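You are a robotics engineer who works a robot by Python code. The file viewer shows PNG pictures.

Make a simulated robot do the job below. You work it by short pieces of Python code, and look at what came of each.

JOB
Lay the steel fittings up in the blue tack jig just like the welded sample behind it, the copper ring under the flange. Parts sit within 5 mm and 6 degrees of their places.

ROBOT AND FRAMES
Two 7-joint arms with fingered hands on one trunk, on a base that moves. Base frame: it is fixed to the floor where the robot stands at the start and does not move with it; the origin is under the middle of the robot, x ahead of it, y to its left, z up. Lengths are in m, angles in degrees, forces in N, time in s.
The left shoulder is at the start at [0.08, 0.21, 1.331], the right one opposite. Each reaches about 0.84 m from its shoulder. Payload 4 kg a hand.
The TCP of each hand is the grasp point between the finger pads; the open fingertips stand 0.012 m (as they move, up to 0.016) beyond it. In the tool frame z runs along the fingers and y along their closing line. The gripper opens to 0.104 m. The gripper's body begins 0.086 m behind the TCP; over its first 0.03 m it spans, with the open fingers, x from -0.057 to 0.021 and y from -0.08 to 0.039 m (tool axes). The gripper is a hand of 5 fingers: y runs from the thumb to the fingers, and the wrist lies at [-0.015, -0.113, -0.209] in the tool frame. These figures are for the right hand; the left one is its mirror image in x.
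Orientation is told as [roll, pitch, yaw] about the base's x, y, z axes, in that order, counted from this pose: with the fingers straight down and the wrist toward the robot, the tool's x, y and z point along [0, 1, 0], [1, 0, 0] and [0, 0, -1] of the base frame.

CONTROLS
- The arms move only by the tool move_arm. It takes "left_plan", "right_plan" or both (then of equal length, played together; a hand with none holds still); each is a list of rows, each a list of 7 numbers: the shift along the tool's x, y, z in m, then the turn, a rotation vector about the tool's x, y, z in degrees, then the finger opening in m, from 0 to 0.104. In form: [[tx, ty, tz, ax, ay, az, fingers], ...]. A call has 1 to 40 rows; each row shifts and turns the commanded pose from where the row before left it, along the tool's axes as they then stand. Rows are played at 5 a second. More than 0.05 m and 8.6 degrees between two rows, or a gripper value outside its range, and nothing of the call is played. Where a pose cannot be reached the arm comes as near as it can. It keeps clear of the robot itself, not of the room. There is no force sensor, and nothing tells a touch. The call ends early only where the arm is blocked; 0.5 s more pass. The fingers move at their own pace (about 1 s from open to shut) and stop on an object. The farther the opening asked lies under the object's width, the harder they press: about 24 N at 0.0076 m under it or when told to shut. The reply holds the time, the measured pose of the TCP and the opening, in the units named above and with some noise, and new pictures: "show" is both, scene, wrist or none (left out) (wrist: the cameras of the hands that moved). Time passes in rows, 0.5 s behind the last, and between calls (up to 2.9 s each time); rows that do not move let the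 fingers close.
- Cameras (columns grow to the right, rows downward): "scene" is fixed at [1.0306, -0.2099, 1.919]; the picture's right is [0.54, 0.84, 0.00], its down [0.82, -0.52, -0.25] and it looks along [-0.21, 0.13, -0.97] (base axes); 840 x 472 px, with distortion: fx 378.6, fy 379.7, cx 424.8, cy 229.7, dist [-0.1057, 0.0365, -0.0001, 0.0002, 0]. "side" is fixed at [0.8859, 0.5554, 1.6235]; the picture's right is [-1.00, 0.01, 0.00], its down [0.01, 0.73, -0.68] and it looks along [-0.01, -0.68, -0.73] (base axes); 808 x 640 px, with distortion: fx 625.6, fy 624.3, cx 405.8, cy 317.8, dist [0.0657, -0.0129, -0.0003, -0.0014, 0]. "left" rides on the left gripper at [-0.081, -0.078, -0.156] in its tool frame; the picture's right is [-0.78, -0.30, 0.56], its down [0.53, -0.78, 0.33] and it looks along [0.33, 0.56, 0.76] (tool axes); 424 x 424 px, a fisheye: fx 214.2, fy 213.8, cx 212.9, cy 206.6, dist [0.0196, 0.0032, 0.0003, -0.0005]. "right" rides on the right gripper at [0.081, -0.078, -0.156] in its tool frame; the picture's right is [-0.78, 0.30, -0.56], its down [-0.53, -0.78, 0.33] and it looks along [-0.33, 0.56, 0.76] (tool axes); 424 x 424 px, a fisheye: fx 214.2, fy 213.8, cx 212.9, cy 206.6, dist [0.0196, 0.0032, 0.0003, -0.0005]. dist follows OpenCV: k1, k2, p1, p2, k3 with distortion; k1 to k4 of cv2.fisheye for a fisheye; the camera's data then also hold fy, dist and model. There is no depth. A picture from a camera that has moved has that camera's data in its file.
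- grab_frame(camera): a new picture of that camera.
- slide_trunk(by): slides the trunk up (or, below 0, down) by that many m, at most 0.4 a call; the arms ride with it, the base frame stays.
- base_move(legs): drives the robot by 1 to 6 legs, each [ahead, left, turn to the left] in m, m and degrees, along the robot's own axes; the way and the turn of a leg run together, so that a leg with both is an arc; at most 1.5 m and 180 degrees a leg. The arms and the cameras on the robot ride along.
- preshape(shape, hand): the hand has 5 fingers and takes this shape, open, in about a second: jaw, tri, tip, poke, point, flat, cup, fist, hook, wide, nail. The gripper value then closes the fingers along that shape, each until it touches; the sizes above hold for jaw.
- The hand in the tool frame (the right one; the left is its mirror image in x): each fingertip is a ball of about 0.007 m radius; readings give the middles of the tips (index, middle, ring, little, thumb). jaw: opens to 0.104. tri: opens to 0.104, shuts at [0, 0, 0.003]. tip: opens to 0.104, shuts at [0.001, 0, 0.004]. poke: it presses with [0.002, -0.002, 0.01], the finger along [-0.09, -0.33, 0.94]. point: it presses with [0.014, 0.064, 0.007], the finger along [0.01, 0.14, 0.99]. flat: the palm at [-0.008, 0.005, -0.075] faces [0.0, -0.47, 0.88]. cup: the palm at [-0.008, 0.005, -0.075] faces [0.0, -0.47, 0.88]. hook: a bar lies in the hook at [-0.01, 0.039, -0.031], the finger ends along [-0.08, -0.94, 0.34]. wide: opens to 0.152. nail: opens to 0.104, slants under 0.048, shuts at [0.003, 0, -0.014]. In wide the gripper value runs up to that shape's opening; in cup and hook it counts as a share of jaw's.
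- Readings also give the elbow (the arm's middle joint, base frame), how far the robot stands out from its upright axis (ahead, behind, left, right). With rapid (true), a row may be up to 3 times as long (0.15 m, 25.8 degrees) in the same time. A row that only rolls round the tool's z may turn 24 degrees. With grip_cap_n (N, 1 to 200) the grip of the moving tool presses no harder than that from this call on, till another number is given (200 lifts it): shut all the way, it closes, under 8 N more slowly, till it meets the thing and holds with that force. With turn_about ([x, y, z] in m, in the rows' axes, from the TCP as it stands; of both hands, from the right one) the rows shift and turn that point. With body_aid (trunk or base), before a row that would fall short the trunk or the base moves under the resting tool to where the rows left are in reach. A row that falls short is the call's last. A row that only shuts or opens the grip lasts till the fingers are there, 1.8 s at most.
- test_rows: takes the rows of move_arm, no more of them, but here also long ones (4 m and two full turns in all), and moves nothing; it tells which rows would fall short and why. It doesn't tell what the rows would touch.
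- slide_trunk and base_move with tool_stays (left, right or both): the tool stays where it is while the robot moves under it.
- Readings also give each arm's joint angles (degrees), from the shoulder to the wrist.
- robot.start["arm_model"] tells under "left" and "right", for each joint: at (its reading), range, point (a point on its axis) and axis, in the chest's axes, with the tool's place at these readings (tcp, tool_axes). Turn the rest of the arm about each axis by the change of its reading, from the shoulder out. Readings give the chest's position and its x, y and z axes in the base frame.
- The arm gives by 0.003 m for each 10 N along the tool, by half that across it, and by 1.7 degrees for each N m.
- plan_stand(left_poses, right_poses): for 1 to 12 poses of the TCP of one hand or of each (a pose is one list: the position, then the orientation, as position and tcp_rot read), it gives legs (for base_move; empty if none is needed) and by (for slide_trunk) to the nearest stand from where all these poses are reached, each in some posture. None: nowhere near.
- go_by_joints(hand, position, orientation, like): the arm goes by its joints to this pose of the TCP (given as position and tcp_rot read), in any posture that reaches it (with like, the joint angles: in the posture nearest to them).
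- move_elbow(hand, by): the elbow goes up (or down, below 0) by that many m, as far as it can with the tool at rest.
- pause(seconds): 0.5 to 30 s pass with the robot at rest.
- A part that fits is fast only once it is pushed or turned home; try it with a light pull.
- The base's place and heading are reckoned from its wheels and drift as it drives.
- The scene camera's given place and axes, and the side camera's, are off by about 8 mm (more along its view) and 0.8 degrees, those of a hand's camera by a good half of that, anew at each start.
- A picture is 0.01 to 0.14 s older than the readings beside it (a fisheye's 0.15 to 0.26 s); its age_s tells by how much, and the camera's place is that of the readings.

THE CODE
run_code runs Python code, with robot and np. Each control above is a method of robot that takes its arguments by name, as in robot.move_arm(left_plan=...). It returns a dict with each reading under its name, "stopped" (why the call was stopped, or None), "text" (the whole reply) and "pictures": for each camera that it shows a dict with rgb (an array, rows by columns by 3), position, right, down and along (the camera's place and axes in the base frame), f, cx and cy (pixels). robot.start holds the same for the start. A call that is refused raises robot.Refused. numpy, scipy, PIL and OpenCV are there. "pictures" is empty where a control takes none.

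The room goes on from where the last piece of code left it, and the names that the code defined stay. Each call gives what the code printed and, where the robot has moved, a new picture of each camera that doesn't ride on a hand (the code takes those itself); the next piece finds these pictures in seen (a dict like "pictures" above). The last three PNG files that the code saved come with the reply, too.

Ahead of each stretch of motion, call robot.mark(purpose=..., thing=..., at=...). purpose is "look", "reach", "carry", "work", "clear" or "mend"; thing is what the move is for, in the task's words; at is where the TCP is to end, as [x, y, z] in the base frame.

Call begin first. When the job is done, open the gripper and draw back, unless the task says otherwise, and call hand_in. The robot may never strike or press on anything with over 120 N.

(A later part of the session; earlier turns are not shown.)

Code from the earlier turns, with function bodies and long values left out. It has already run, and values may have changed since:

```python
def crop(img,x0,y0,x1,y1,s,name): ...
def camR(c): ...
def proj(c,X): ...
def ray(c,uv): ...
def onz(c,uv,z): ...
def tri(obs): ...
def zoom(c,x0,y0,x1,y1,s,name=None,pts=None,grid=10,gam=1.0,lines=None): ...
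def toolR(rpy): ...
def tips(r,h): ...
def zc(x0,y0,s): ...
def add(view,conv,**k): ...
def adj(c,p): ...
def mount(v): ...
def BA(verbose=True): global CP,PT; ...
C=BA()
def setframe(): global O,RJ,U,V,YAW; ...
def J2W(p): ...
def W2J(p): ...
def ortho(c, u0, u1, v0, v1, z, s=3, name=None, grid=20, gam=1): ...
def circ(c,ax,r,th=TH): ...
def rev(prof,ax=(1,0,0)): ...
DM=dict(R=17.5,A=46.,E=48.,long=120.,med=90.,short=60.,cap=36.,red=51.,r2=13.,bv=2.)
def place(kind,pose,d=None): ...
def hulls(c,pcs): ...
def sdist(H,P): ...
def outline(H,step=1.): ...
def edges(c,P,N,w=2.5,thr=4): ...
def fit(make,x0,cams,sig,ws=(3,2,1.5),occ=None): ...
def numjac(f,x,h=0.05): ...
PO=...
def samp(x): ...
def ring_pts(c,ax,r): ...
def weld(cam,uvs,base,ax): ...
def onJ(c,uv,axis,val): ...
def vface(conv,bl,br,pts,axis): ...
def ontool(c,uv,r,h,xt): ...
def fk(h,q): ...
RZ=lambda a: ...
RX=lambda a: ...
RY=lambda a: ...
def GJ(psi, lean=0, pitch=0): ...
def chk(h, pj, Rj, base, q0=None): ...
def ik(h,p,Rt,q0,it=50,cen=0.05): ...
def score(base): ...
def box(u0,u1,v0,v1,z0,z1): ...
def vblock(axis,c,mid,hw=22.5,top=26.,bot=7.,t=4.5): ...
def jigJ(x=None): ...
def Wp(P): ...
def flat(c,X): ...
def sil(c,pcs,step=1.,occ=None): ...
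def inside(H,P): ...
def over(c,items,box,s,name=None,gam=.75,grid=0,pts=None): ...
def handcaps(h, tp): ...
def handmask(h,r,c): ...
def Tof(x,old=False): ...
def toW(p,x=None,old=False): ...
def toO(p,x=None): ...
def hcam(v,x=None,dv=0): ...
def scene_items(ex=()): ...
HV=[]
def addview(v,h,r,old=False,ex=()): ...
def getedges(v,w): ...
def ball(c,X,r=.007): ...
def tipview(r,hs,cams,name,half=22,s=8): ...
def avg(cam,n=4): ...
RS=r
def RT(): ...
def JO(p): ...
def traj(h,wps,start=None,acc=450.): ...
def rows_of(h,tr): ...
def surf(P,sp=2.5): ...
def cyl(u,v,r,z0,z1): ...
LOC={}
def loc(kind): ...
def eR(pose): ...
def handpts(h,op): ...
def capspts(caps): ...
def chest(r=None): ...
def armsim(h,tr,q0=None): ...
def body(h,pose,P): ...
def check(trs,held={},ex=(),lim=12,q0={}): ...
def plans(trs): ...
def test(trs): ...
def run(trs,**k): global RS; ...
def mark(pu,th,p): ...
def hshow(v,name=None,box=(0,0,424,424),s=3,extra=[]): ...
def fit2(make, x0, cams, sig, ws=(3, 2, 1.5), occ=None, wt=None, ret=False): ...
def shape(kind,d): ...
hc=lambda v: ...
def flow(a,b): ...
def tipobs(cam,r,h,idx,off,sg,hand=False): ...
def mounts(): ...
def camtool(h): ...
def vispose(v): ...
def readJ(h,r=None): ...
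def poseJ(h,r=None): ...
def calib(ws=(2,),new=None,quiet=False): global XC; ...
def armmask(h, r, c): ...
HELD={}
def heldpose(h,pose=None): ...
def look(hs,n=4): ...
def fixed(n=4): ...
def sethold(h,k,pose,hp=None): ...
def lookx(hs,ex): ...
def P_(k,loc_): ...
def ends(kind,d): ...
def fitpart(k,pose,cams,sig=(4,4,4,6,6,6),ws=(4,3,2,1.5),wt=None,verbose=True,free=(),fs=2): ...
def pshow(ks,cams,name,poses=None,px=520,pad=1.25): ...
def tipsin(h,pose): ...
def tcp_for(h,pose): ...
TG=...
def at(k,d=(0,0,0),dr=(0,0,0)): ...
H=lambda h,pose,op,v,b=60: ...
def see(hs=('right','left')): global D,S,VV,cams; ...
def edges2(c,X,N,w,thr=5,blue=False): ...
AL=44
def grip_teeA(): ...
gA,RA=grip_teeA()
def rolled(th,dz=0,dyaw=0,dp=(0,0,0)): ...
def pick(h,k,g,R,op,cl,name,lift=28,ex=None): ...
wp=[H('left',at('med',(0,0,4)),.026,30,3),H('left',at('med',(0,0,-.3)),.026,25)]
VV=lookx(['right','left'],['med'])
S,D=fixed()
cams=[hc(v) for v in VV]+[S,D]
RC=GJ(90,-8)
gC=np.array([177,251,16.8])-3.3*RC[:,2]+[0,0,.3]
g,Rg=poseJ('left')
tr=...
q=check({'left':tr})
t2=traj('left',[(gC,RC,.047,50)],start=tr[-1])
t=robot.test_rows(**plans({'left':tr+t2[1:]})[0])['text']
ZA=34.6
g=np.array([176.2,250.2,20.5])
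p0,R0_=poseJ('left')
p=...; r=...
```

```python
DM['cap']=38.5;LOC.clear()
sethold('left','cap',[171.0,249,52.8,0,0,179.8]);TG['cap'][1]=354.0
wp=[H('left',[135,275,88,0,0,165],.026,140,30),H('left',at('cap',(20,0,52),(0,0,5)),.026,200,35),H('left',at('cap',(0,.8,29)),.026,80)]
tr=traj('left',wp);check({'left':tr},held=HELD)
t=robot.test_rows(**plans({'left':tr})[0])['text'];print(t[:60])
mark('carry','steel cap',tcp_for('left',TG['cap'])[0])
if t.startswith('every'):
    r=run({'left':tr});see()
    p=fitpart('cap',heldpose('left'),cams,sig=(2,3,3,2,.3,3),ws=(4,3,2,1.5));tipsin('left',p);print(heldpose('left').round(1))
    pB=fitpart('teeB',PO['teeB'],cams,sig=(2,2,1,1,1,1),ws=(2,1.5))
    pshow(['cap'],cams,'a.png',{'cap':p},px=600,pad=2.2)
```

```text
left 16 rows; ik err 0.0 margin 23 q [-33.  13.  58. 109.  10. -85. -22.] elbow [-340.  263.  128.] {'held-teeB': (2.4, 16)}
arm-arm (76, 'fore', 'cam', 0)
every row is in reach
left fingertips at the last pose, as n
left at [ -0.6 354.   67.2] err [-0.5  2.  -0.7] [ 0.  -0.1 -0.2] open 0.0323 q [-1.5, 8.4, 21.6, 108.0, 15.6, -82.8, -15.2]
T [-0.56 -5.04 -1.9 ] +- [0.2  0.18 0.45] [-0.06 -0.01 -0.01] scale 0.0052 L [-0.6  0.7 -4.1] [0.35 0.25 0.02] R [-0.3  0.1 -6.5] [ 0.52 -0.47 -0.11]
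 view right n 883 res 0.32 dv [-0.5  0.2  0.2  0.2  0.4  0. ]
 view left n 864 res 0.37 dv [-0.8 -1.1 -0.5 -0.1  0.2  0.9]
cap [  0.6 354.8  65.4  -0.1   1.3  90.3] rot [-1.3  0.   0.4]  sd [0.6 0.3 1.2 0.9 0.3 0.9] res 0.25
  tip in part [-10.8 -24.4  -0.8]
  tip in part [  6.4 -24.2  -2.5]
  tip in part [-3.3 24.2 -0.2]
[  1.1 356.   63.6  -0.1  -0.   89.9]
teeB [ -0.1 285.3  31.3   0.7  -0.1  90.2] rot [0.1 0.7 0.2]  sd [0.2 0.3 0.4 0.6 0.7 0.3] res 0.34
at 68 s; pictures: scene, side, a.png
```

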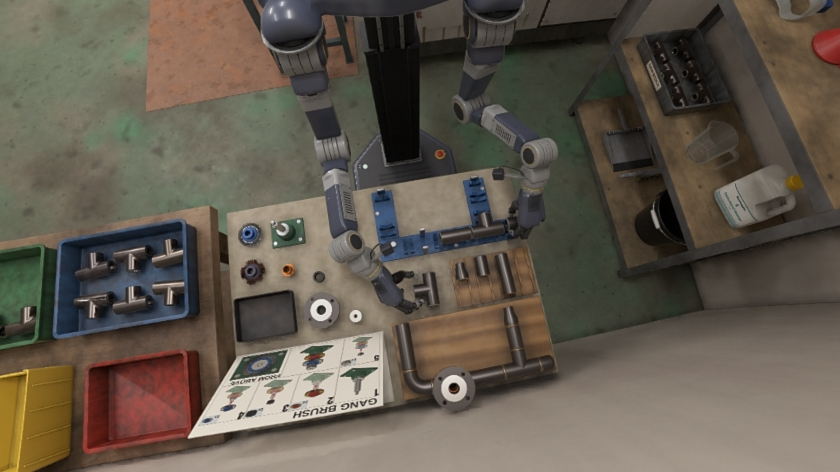

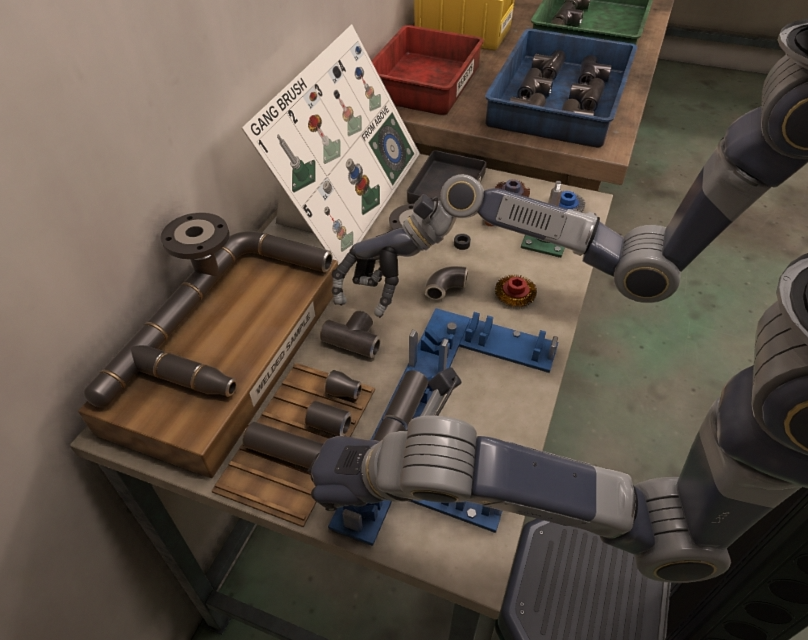

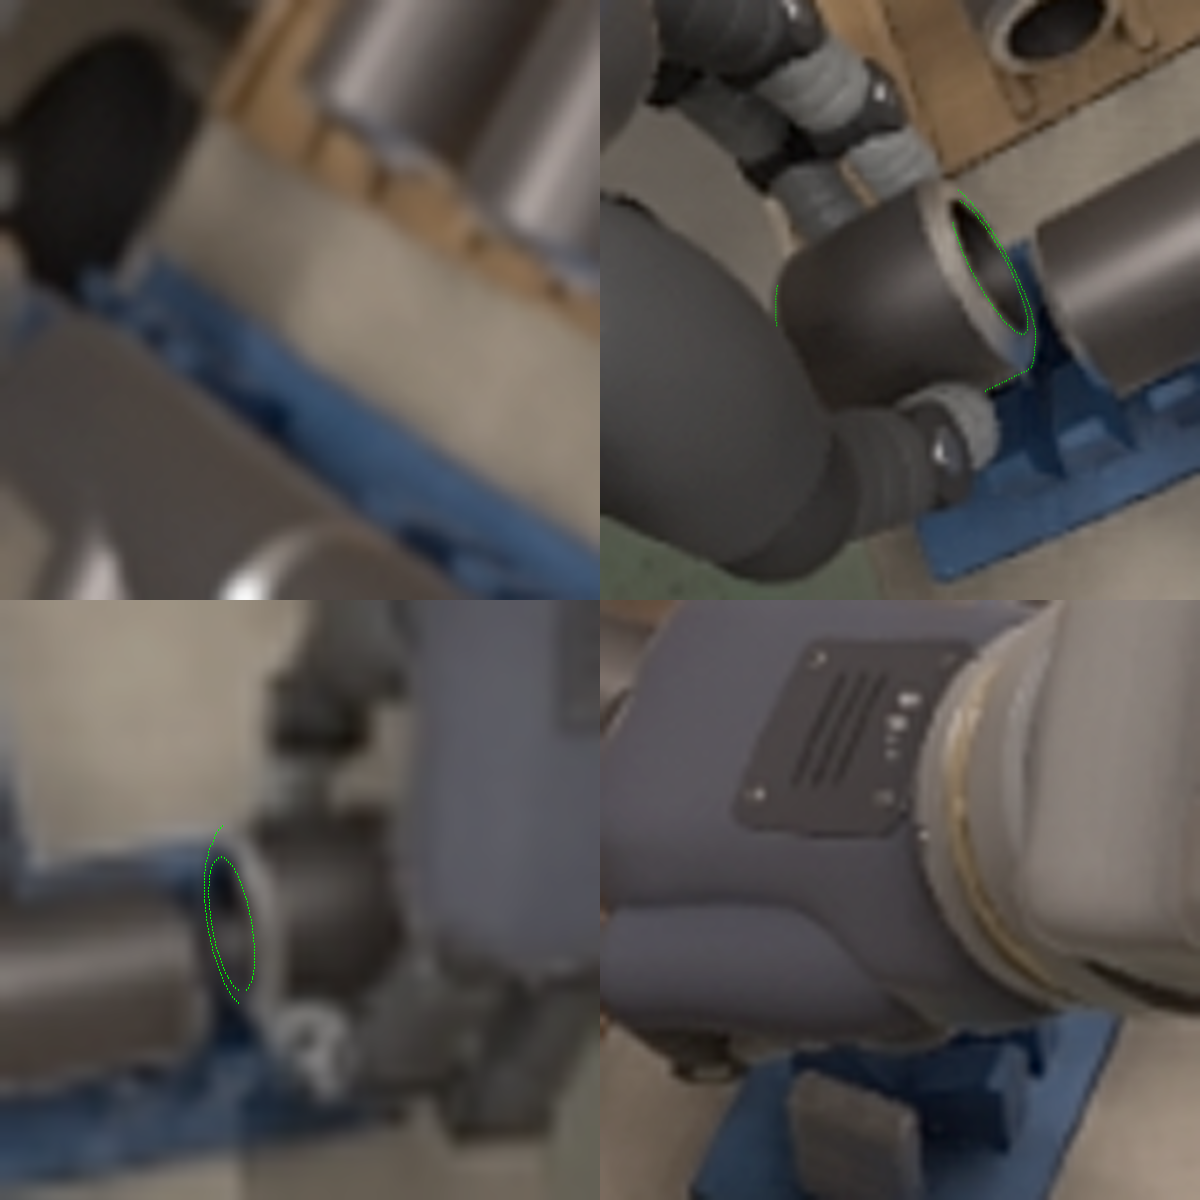

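```python
sethold('left','cap',[0.8,355.3,64.2,0,0.3,90.1])
wp=[H('left',at('cap',(0,.8,11)),.026,50,5),H('left',at('cap',(0,0,.5)),.026,25)]
tr=traj('left',wp);g,Rg=tr[-1][:2];check({'left':tr},held=HELD)
mark('carry','steel cap',g);r=run({'left':tr})
see(['left']);p=fitpart('cap',heldpose('left'),cams,sig=(2,3,3,2,.3,3),ws=(4,3,2,1.5));print(poseJ('left')[0]-g,heldpose('left').round(1))
pshow(['cap'],cams,'a.png',{'cap':p},px=600,pad=2.2)
```

```text
left 5 rows; ik err 0.0 margin 32 q [ -1.   5.  20. 105.  16. -77. -15.] elbow [-372.  304.  122.] {'held-teeB': (1.6, 5), 'teeB': (2.7, 'idx1', 5), 'held-jig': (1.4, 5), 'jig': (-1.5, 'mid1', 5)}
arm-arm (270, 'cam', 'cam', 3)
left at [  0.9 352.7  38.9] err [0.7 0.8 0.2] [ 0.3 -0.3  0.1] open 0.0325 q [-2.1, 5.2, 21.1, 105.2, 16.1, -76.4, -15.7]
T [-0.62 -5.02 -1.94] +- [0.19 0.17 0.45] [-0.05 -0.01 -0.02] scale 0.0055 L [-0.5  0.6 -4.2] [0.36 0.25 0.02] R [-0.3  0.1 -6.6] [ 0.52 -0.47 -0.09]
 view left n 908 res 0.42 dv [ 0.1 -1.4 -1.4 -0.3 -0.5  0.1]
cap [ -0.2 355.3  37.6  -0.3   0.4  90.4] rot [-0.7  0.   0.3]  sd [0.9 0.5 1.4 1.1 0.3 1.1] res 0.15
[-0.34708452  1.0383563   1.88813622] [ -0.  355.1  37.   -0.3  -0.3  90.1]
at 69 s; pictures: scene, side, a.png
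```

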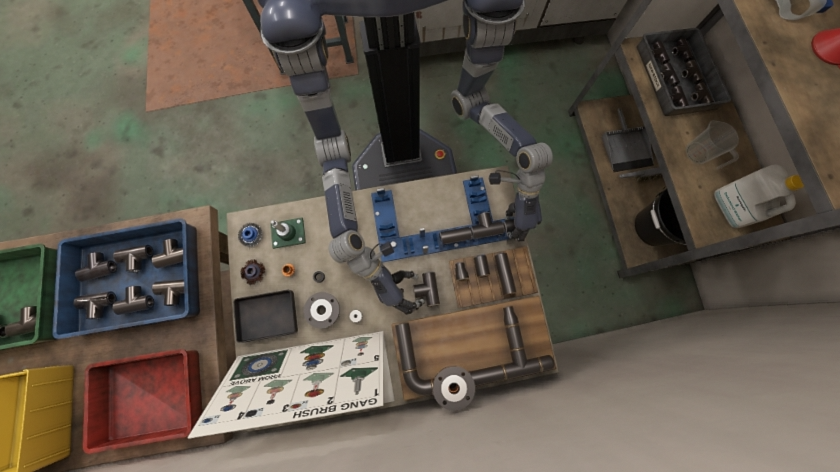

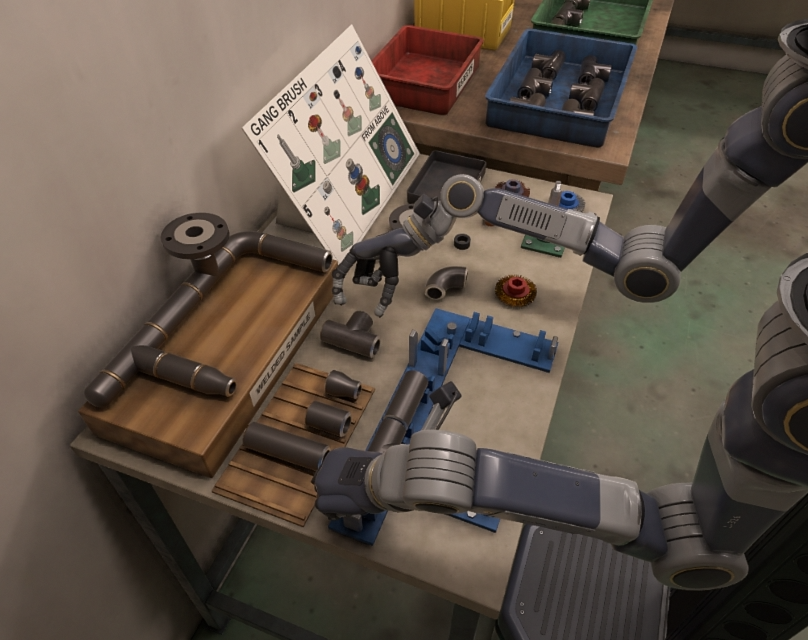

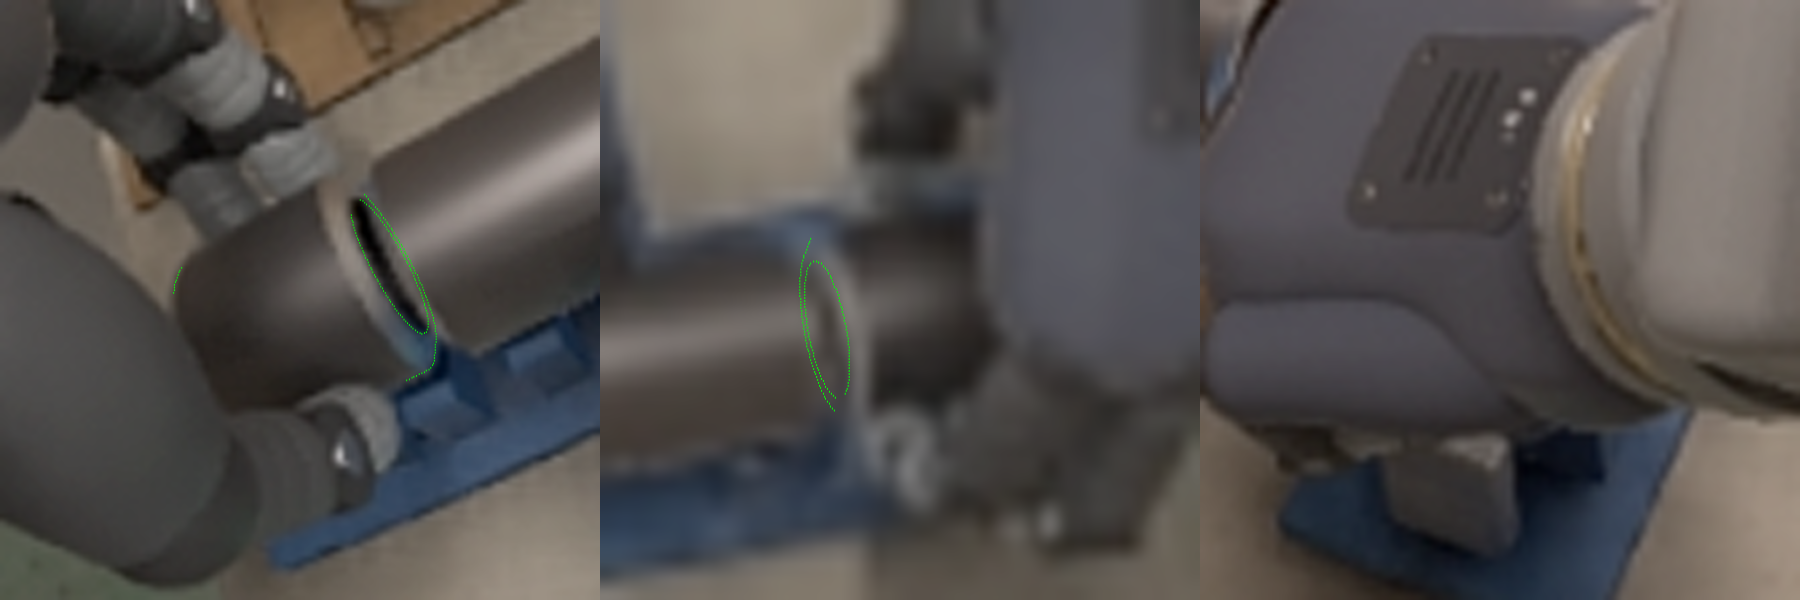

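```python
p0,R0_=poseJ('left');g=p0+[0.3,-1.2,-1.0];HELD.clear();PO['cap']=list(TG['cap'])
gL=np.array([133.6,312.5,19.6])
tr=[(p0,R0_,.026),(g,R0_,.026),(g,R0_,.026),(g,R0_,.05)]
t2=traj('left',[(g+[0,0,45],R0_,.05,120,25),(gL+[-20,40,95],GJ(-70),.05,220,40),(gL+[0,22,62],GJ(-90),.048,150)],start=tr[-1])
q=check({'left':t2})
sethold('right','teeA',PO['teeA'],(gA,RA));hh=dict(HELD)
def teeA_path(): return [H('right',rolled(t),.026,120,8) for t in(15,30,45,60)]+[H('right',rolled(75,8,5),.026,140,20),H('right',rolled(90,60,35,(-30,-15,0)),.026,160),H('right',at('teeA',(15,-3,80),(0,0,-8)),.026,160,30),H('right',at('teeA',(0,-4,66)),.026,100,10)]
t3=traj('right',teeA_path(),start=(gA,RA,.026));HELD.clear()
check({'right':t3,'left':t2[-1:]},held=hh,q0={'left':q['left']})
mark('clear','steel cap',t2[-1][0]);r=run({'left':tr+t2[1:]});see()
p=fitpart('cap',PO['cap'],cams,sig=(2,3,3,2,.3,3),ws=(4,3,2,1.5));pshow(['cap','teeB'],cams,'a.png',{'cap':p},px=600,pad=1.3)
pA=fitpart('teeA',PO['teeA'],cams,sig=(3,3,1,.3,.3,3),ws=(3,2,1.5));tipsin('right',pA)
```

```text
left 16 rows; ik err 0.0 margin 17 q [ 26.  64. -45.  33.  76. -92. -93.] elbow [-152.  441.  279.] {'jig': (4.0, 'mid1', 0), 'cap': (4.7, 'th1', 0), 'teeB': (9.8, 'idx1', 0)}
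arm-arm (217, 'mid3', 'idx1', 16)
left 0 rows; ik err 0.0 margin 24 q [ 27.  65. -47.  33.  79. -91. -93.] elbow [-152.  445.  282.] {}
right 33 rows; ik err 0.0 margin 32 q [ -5.   6. -17. 115.  23. -68. -82.] elbow [-371. -114.  122.] {'table': (2.0, 'mid1', 0), 'held-jig': (10.7, 27)}
arm-arm (50, 'palm', 'cam', 16)
left at [134.4 334.   78.6] err [ 0.8 -0.5 -3. ] [ 0.7  0.1 -0.3] open 0.0482 q [12.4, 60.0, 6.4, 33.1, 30.0, -101.8, -101.4]
T [-0.64 -5.05 -1.98] +- [0.19 0.17 0.44] [-0.05 -0.01 -0.02] scale 0.0055 L [-0.4  0.6 -4.2] [0.37 0.26 0.03] R [-0.3  0.2 -6.5] [ 0.51 -0.47 -0.1 ]
 view right n 877 res 0.29 dv [-0.5  0.3  0.4 -0.   0.1 -0.3]
 view left n 1283 res 0.25 dv [ 0.3  0.8 -0.1  0.6 -0.1  0.1]
cap [  0.1 356.1  34.    0.   -0.6  89.8] rot [ 0.6  0.  -0.2]  sd [0.1 0.2 0.4 1.7 0.3 1. ] res 0.38
teeA [136.1  94.9  12.    0.1  -0.  177.9] rot [-0.1  0.  -0.2]  sd [0.1 0.1 0.2 0.3 0.2 0.2] res 0.23
  tip in part [-32.9  31.3  45.6]
  tip in part [-32.7  43.9  32.9]
  tip in part [35.4 38.3 39.4]
at 74 s; pictures: scene, side, a.png
```

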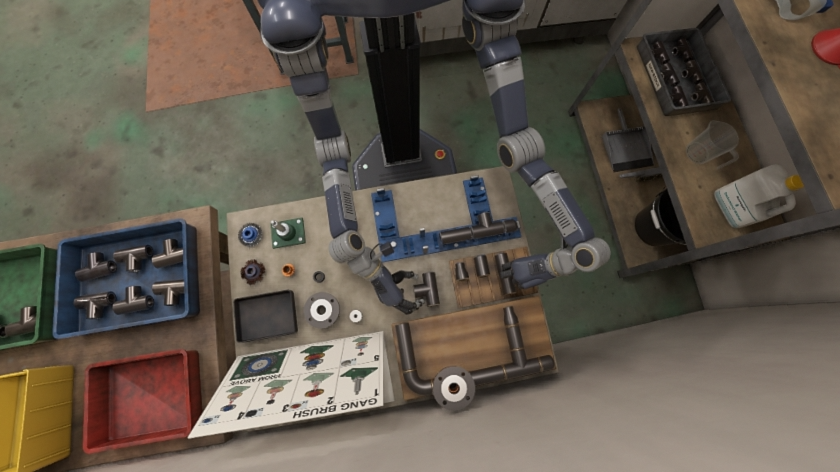

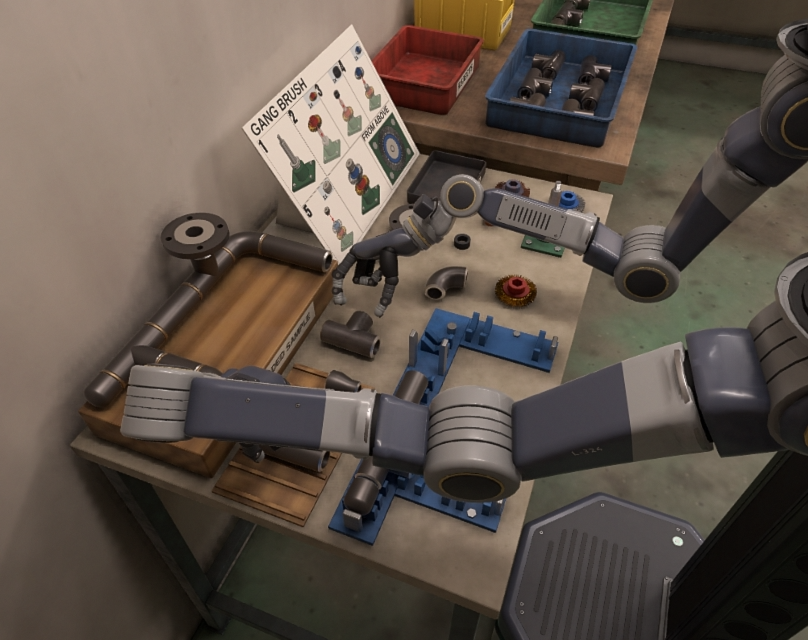

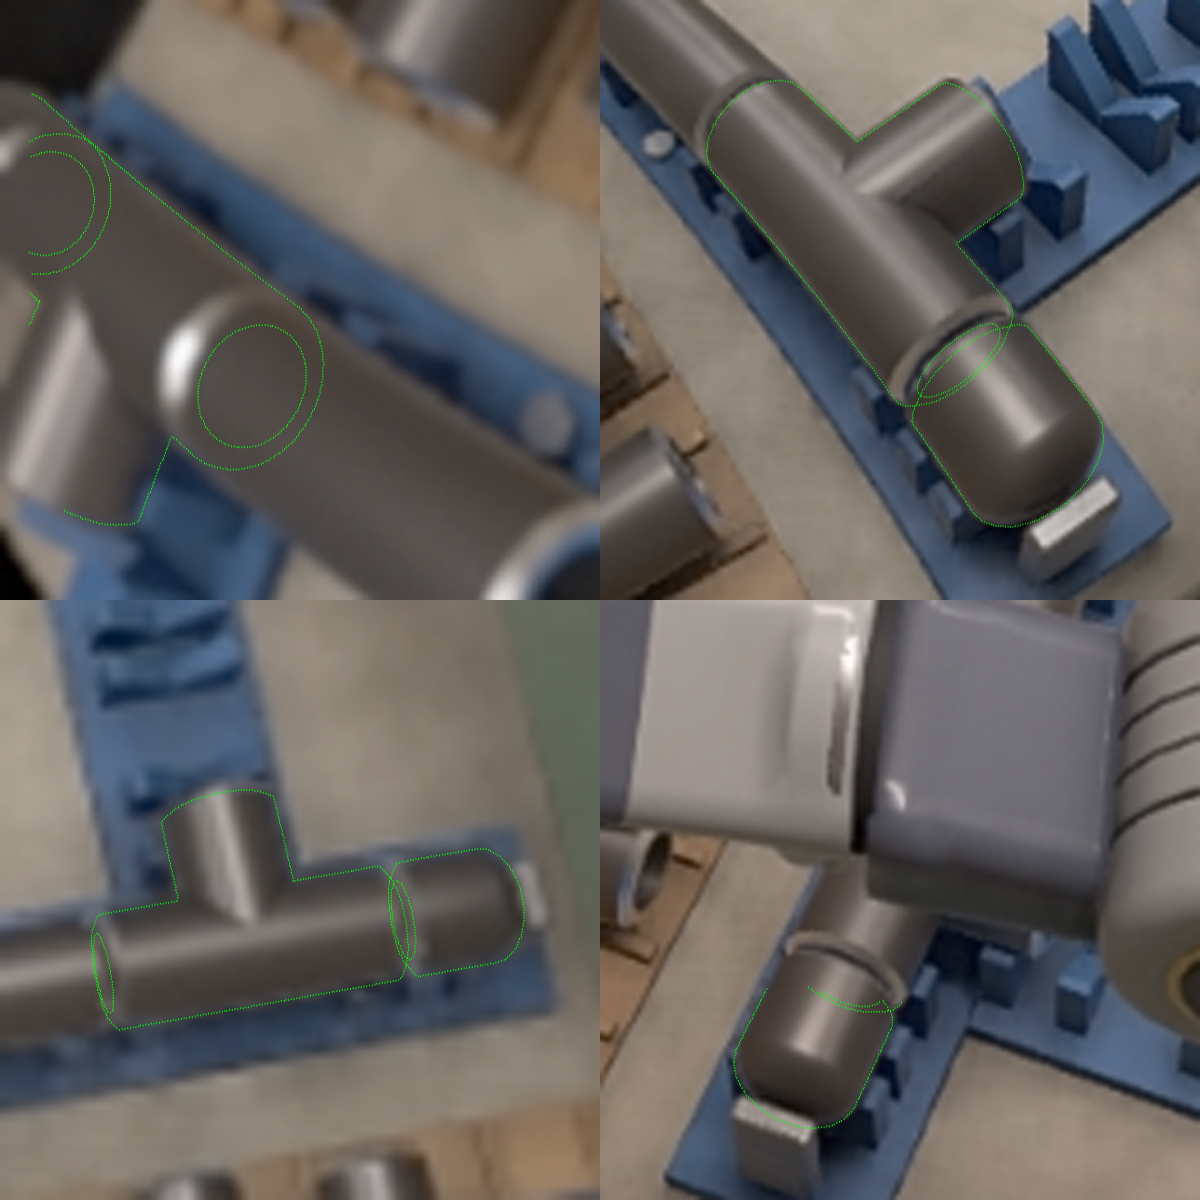

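```python
PO['cap']=[0.3,355.3,ZA,0,0,90];PO['teeA']=[136.1,94.9,12.1,0,0,177.9]
hp,hR=poseJ('right');T=np.array([eR(PO['teeA']).T@(hp+hR@t-PO['teeA'][:3]) for t in np.array(RS['right_fingertips'])[[0,1,4]]*1000])
c=(T[0]+T[1])/4+T[2]/2;print(c)
g=hp+eR(PO['teeA'])@(np.array([0,33.5,-.2])-c);print(g,gA)
r=pick('right','teeA',g,GJ(-2.1,AL),.052,.026,'steel tee for the flange');print(r['right_fingertips'])
see();p=fitpart('teeA',PO['teeA'],cams,sig=(3,3,1,3,3,3),ws=(3,2,1.5));tipsin('right',p);pshow(['teeA'],cams,'a.png',{'teeA':p},px=600,pad=1.4);print(poseJ('right')[0]-g)
```

```text
[ 1.24972747 37.87431726 39.36275255]
[135.59812696  59.00026791  14.89706853] [135.1132975   59.12730545  14.57382134]
right 4 rows; ik err 0.0 margin 59 q [ -0.  23.  -3.  67.  42. -49.   4.] elbow [-283. -109.  137.] {'teeA': (0.4, 'idx1', 4), 'table': (2.3, 'mid1', 4)}
arm-arm (216, 'mid3', 'idx1', 0)
right at [134.9  58.3  15.4] err [-0.7 -0.7  0.5] [ 0.6 -0.   0. ] open 0.0315 q [-0.7, 22.8, -1.9, 66.5, 43.1, -49.1, 3.5]
[[0.0094, 0.022, 0.0029], [-0.0095, 0.0241, 0.0028], [-0.0253, -0.0072, -0.0618], [-0.0364, -0.007, -0.0677], [0.0003, -0.0231, 0.0019]]
T [-0.65 -5.06 -2.  ] +- [0.19 0.17 0.43] [-0.05 -0.01 -0.01] scale 0.0055 L [-0.4  0.7 -4.2] [0.36 0.26 0.02] R [-0.3  0.2 -6.5] [ 0.53 -0.46 -0.09]
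 view right n 721 res 0.45 dv [-0.6  0.5  0.3  0.4  1.1  1. ]
 view left n 1243 res 0.25 dv [ 0.4  0.6 -0.1  0.8 -0.2 -0.3]
teeA [138.   94.7  11.9   2.3   0.1 179.3] rot [-2.3 -0.   1.4]  sd [0.1 0.1 0.2 1.2 0.3 0.2] res 0.22
  tip in part [-20.3  28.    6.9]
  tip in part [-22.1  41.1  -6.9]
  tip in part [25.  33.9  1.1]
[ 0.01463523 -0.1857007   0.49973743]
at 77 s; pictures: scene, side, a.png
```

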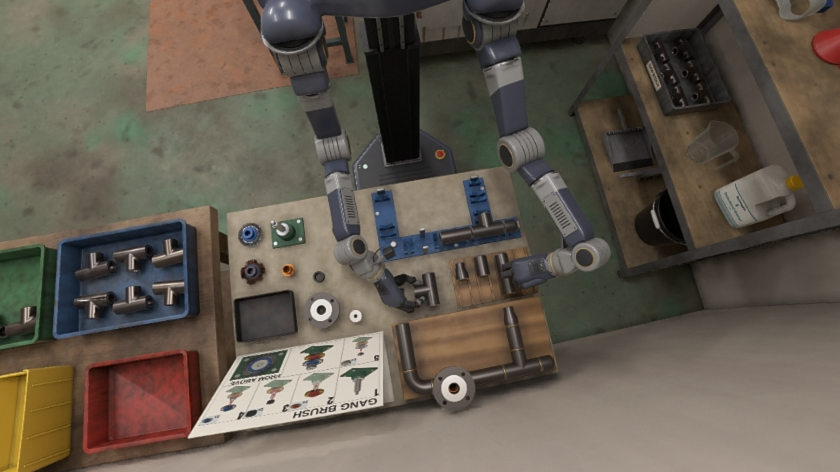

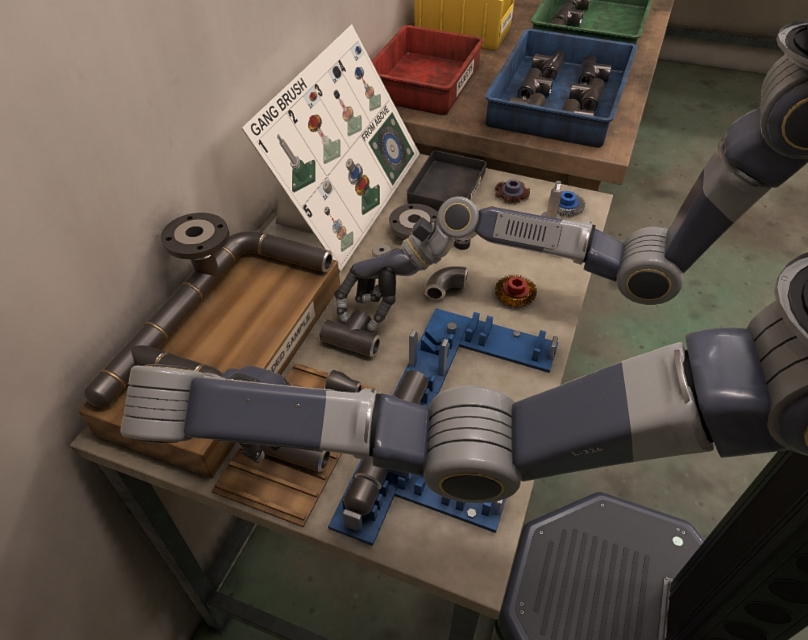

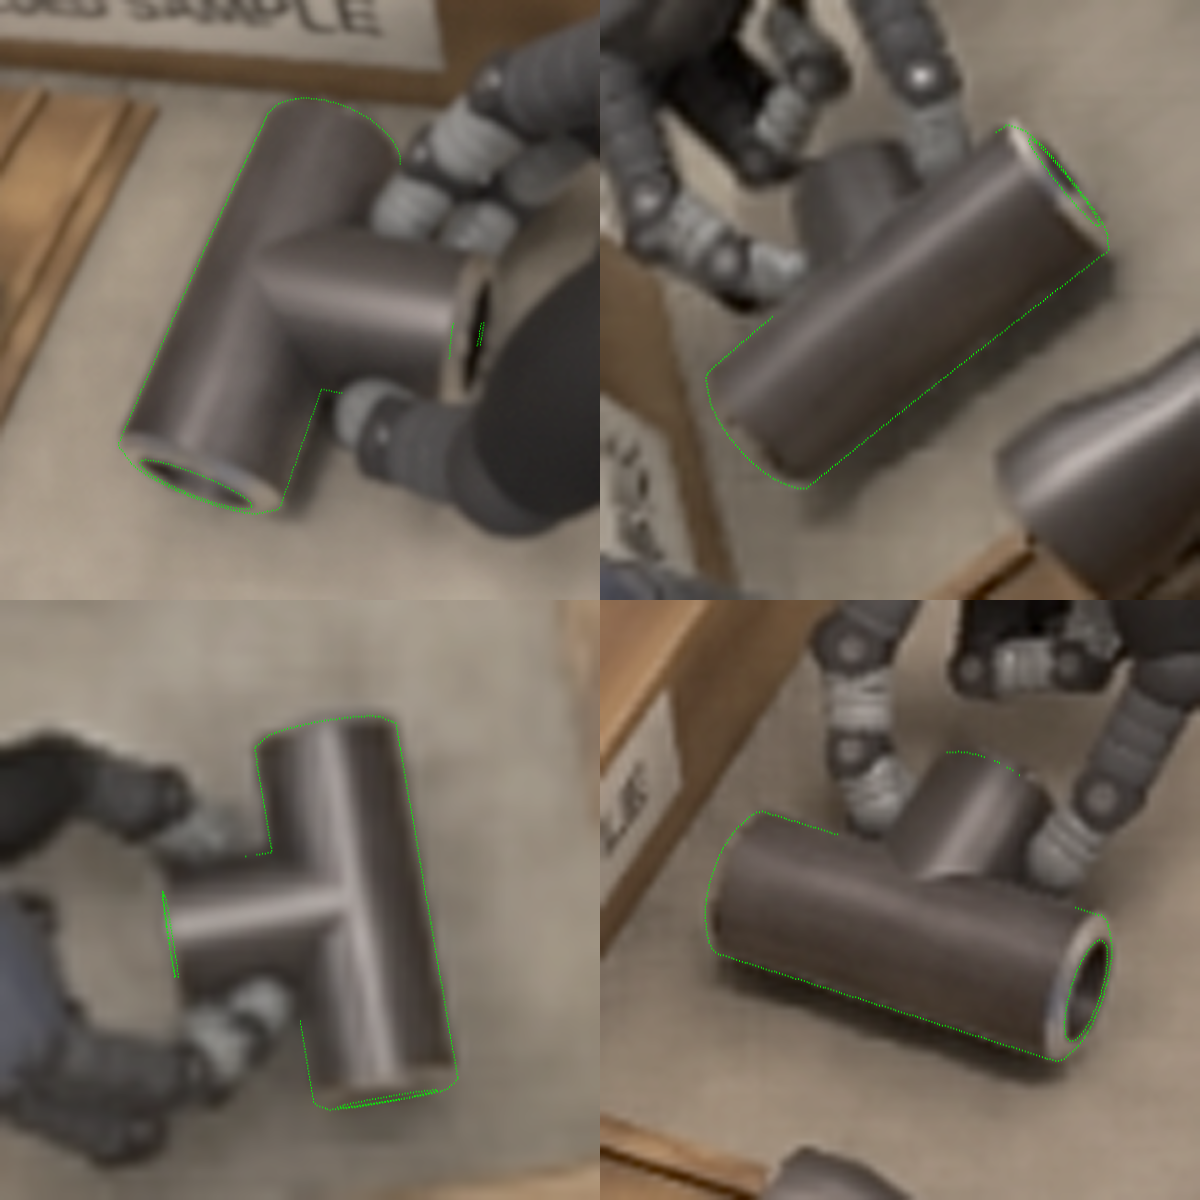

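```python
PO['teeA']=[137.6,94.7,12.0,0,0,179.0];sethold('right','teeA',PO['teeA'])
wp=[H('right',rolled(t,-.4),.026,140,6) for t in(12,24,36,48,60,72)]
tr=traj('right',wp);check({'right':tr},held=HELD)
mark('carry','steel tee for the flange',tcp_for('right',TG['teeA'])[0]);r=run({'right':tr});print(r['right_fingertips'])
see();p=fitpart('teeA',heldpose('right'),cams,sig=(3,4,3,10,3,4),ws=(5,4,3,2,1.5));tipsin('right',p);pshow(['teeA'],cams,'a.png',{'teeA':p},px=600,pad=1.4);print(heldpose('right').round(1))
```

```text
right 15 rows; ik err 0.0 margin 34 q [-29.  48. -19.  46. -31. -81.  38.] elbow [-195.  -11.  206.] {'table': (2.8, 'mid1', 0)}
arm-arm (43, 'palm', 'cam', 15)
right at [138.  110.4  46.7] err [ 1.5  0.3 -0.1] [ 0.  -0.4  0.3] open 0.0323 q [-27.3, 48.4, -23.7, 45.8, -27.6, -81.0, 39.2]
[[0.0084, 0.0219, 0.0019], [-0.0094, 0.0233, 0.0038], [-0.0249, -0.004, -0.0651], [-0.0366, -0.0054, -0.0697], [-0.0004, -0.0239, 0.003]]
T [-0.68 -5.08 -1.96] +- [0.18 0.17 0.39] [-0.05 -0.01 -0.02] scale 0.0055 L [-0.4  0.6 -4.2] [0.37 0.26 0.02] R [-0.3  0.1 -6.6] [ 0.53 -0.47 -0.08]
 view right n 1011 res 0.38 dv [ 0.2 -0.1 -1.   0.3 -0.5  0.6]
 view left n 1016 res 0.27 dv [-0.8  0.   0.2 -0.   0.7  0.2]
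teeA [138.7 117.7  10.7  70.9  -0.4 178.7] rot [ 1.1  0.6 -0.6]  sd [0.2 0.5 0.4 2.1 0.4 0.4] res 0.31
  tip in part [-20.7  29.9   9.1]
  tip in part [-22.   41.5  -4.5]
  tip in part [25.1 34.3  1.7]
[139.1 117.8  11.6  72.    0.3 179.3]
at 81 s; pictures: scene, side, a.png
```

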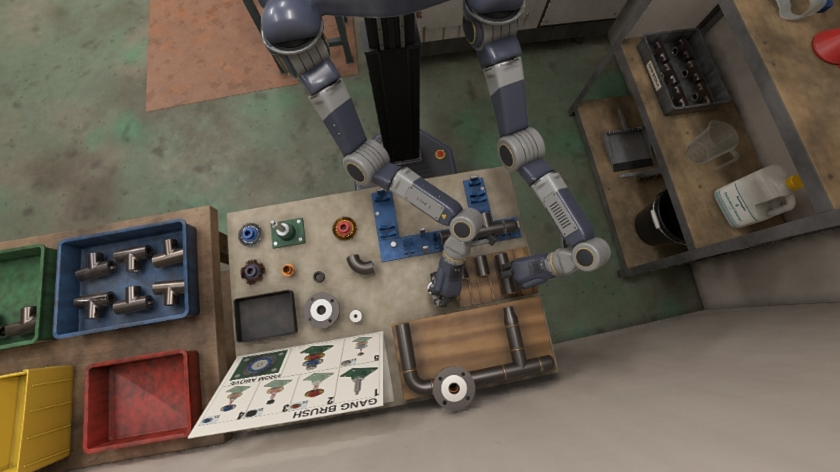

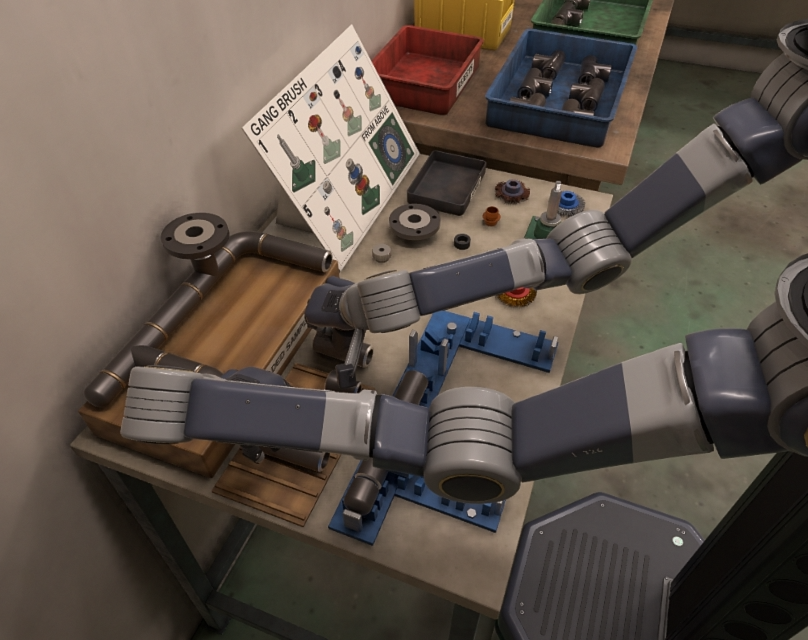

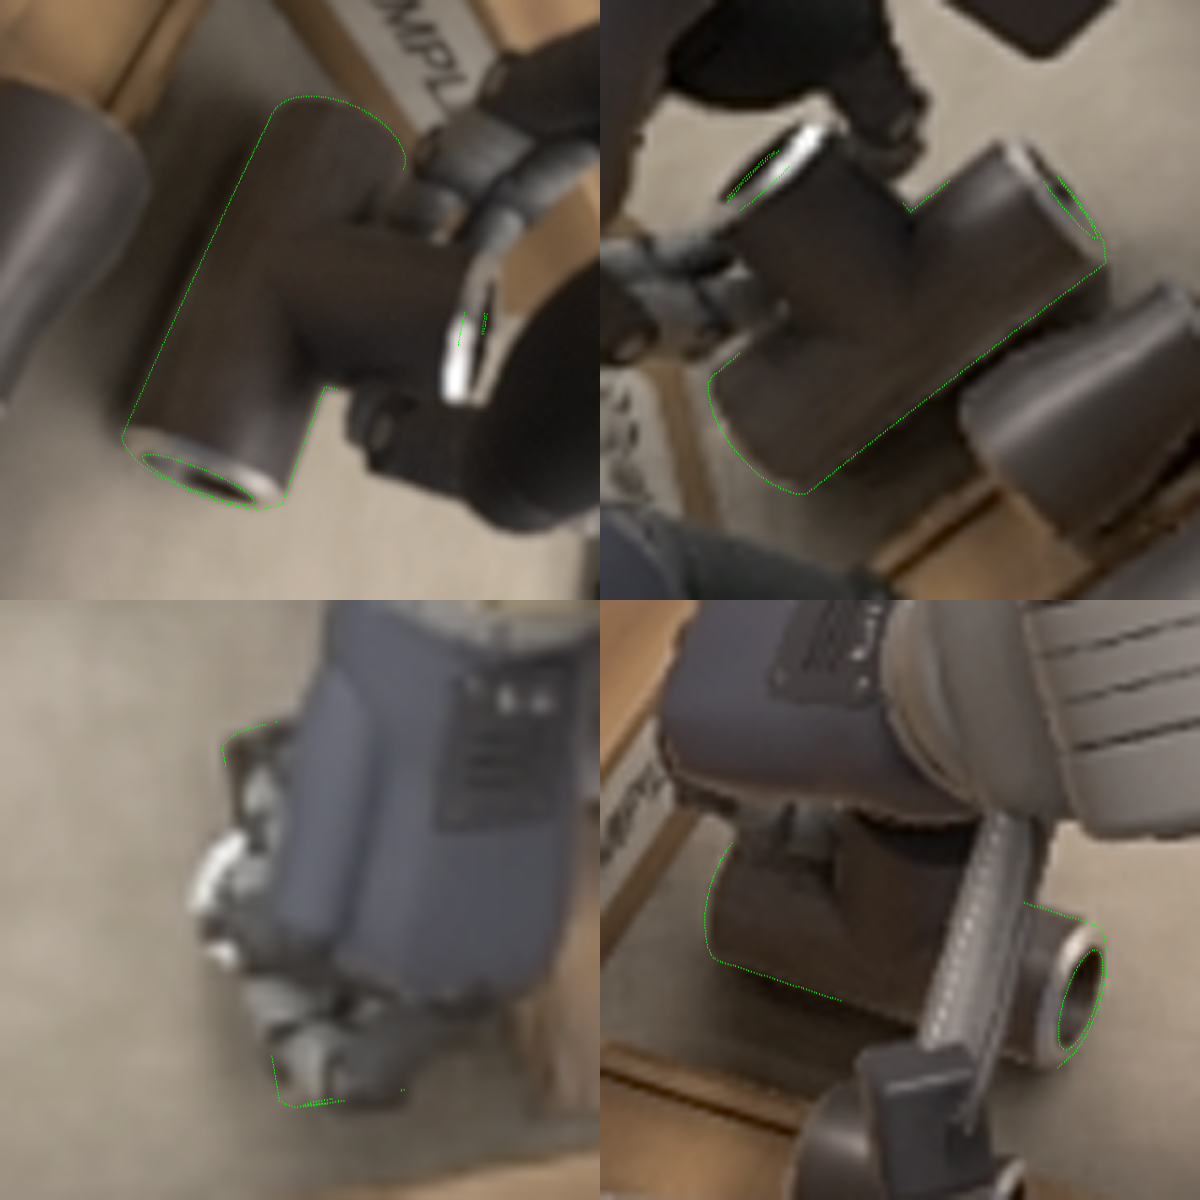

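```python
TG['teeA'][1]=98.3
wp=[H('right',rolled(81,5,5,(-2,-2,0)),.026,130,15),H('right',rolled(90,48,32,(-28,-14,0)),.026,190,50),H('right',at('teeA',(22,-3,78),(0,0,-9)),.026,190,30),H('right',at('teeA',(0,-3,63)),.026,100,10)]
tr=traj('right',wp);check({'right':tr},held=HELD)
t=robot.test_rows(**plans({'right':tr})[0])['text'];print(t[:60])
if t.startswith('every'):
    r=run({'right':tr});print(r['right_fingertips'])
    see();p=fitpart('teeA',heldpose('right'),cams,sig=(4,4,3,3,8,4),ws=(5,4,3,2,1.5));tipsin('right',p);pshow(['teeA'],cams,'a.png',{'teeA':p},px=600,pad=1.6);print(heldpose('right').round(1))
```

```text
right 17 rows; ik err 0.0 margin 32 q [ -2.   5. -19. 115.  25. -68. -82.] elbow [-374. -115.  123.] {'held-jig': (8.9, 11)}
arm-arm (44, 'palm', 'cam', 0)
every row is in reach
right fingertips at the last pose, as 
right at [ -1.2  92.3 135. ] err [ 1.9 -1.6  1.5] [-0.1  0.1 -0.2] open 0.0323 q [16.2, 5.8, -37.8, 115.5, 25.0, -67.0, -80.3]
[[0.0096, 0.0223, 0.0033], [-0.0084, 0.0234, 0.0028], [-0.0249, -0.004, -0.0651], [-0.0366, -0.0054, -0.0697], [-0.0004, -0.0239, 0.003]]
T [-0.66 -5.1  -2.02] +- [0.18 0.16 0.37] [-0.05 -0.01 -0.02] scale 0.0055 L [-0.4  0.6 -4.2] [0.37 0.27 0.02] R [-0.3  0.2 -6.6] [ 0.53 -0.47 -0.08]
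 view right n 512 res 0.45 dv [ 0.4  0.1 -0.2  0.2  0.  -0.3]
 view left n 1222 res 0.28 dv [ 0.7 -0.7 -0.3 -0.3 -0.3 -0.3]
teeA [  3.1  93.1  97.4  91.9   1.4 -91. ] rot [ 1.5 -2.  -0.8]  sd [0.2 0.1 0.1 0.2 0.8 0.3] res 0.25
  tip in part [-22.   27.9   9. ]
  tip in part [-23.4  40.6  -3.8]
  tip in part [24.  35.3  1.3]
[  1.2  93.4  98.3  89.9  -0.1 -90.3]
at 85 s; pictures: scene, side, a.png
```

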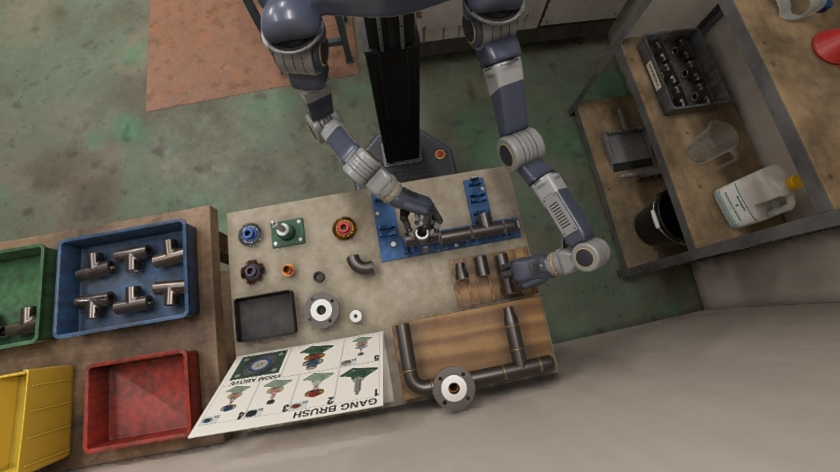

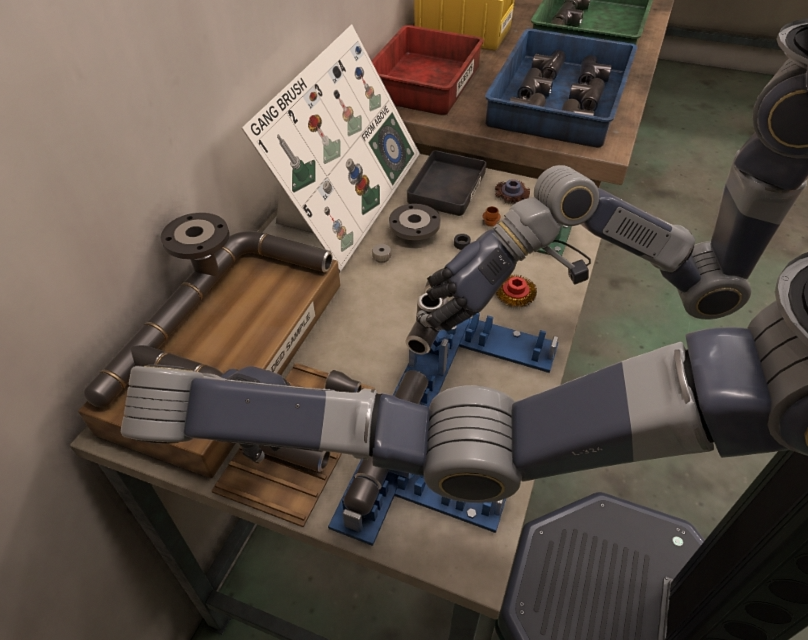

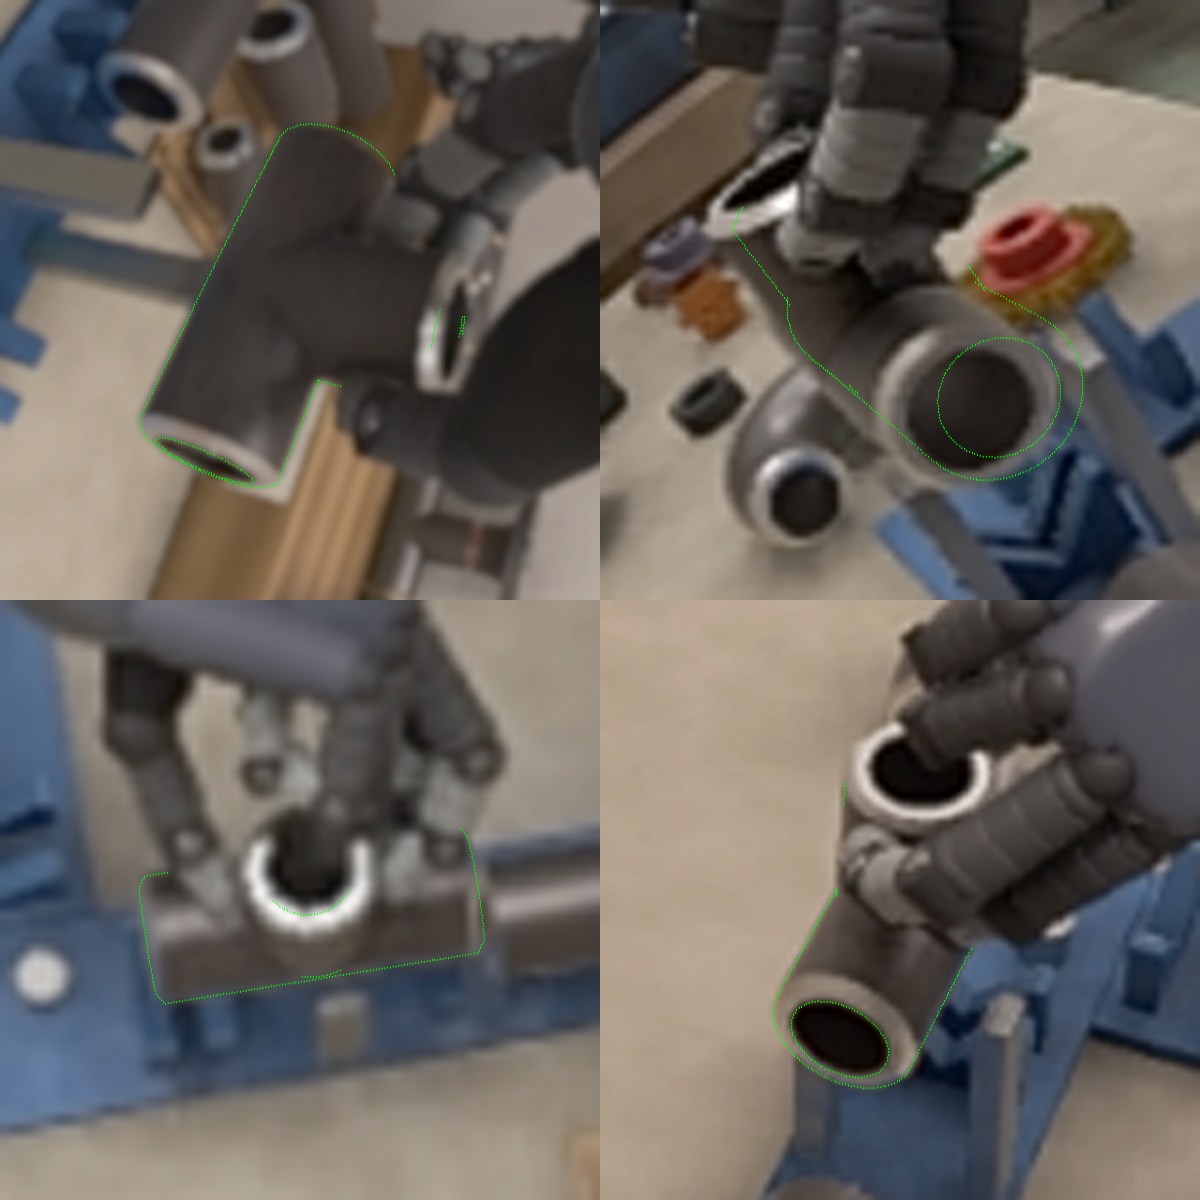

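```python
oldV=VV;HV[:]=[v for v in HV if not any(v is o for o in oldV)]
see()
for a,b in zip(oldV,VV):
    f=flow(a['rgb'],b['rgb']);q=proj(hc(b),J2W(p[:3]/1000))[0].astype(int);print(a['h'],f[q[1],q[0]].round(2),f[100,212].round(2),((b['position']-a['position'])*1000).round(2))
p=fitpart('teeA',heldpose('right'),cams,sig=(4,4,3,3,8,4),ws=(5,4,3,2,1.5))
p2=fitpart('teeA',heldpose('right'),cams[1:],sig=(4,4,3,3,8,4),ws=(5,4,3,2,1.5))
pshow(['teeA'],cams,'a.png',{'teeA':p},px=600,pad=1.6);hshow(VV[1],'b.png',(190,20,370,200),7,extra=[place('tee',p)]);hshow(VV[0],'c.png',extra=[place('tee',p)])
```

```text
T [-0.66 -5.1  -2.01] +- [0.18 0.16 0.37] [-0.05 -0.01 -0.02] scale 0.0055 L [-0.4  0.6 -4.2] [0.37 0.27 0.02] R [-0.3  0.2 -6.6] [ 0.53 -0.47 -0.08]
 view right n 520 res 0.47 dv [ 0.4  0.1 -0.2  0.2  0.1 -0.3]
 view left n 1223 res 0.28 dv [ 0.7 -0.7 -0.3 -0.3 -0.3 -0.3]
right [0.01 0.  ] [0.03 0.03] [0. 0. 0.]
left [ 0. -0.] [ 0.03 -0.05] [0. 0. 0.]
teeA [  3.   93.1  97.4  91.6   1.5 -91. ] rot [ 1.5 -1.7 -0.8]  sd [0.2 0.1 0.1 0.2 0.7 0.3] res 0.27
teeA [  4.5  91.8  98.1  94.1  -0.4 -89.6] rot [-0.4 -4.3  0.7]  sd [0.2 0.5 0.7 0.8 0.9 0.4] res 0.29
at 85 s; pictures: a.png, b.png, c.png
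```

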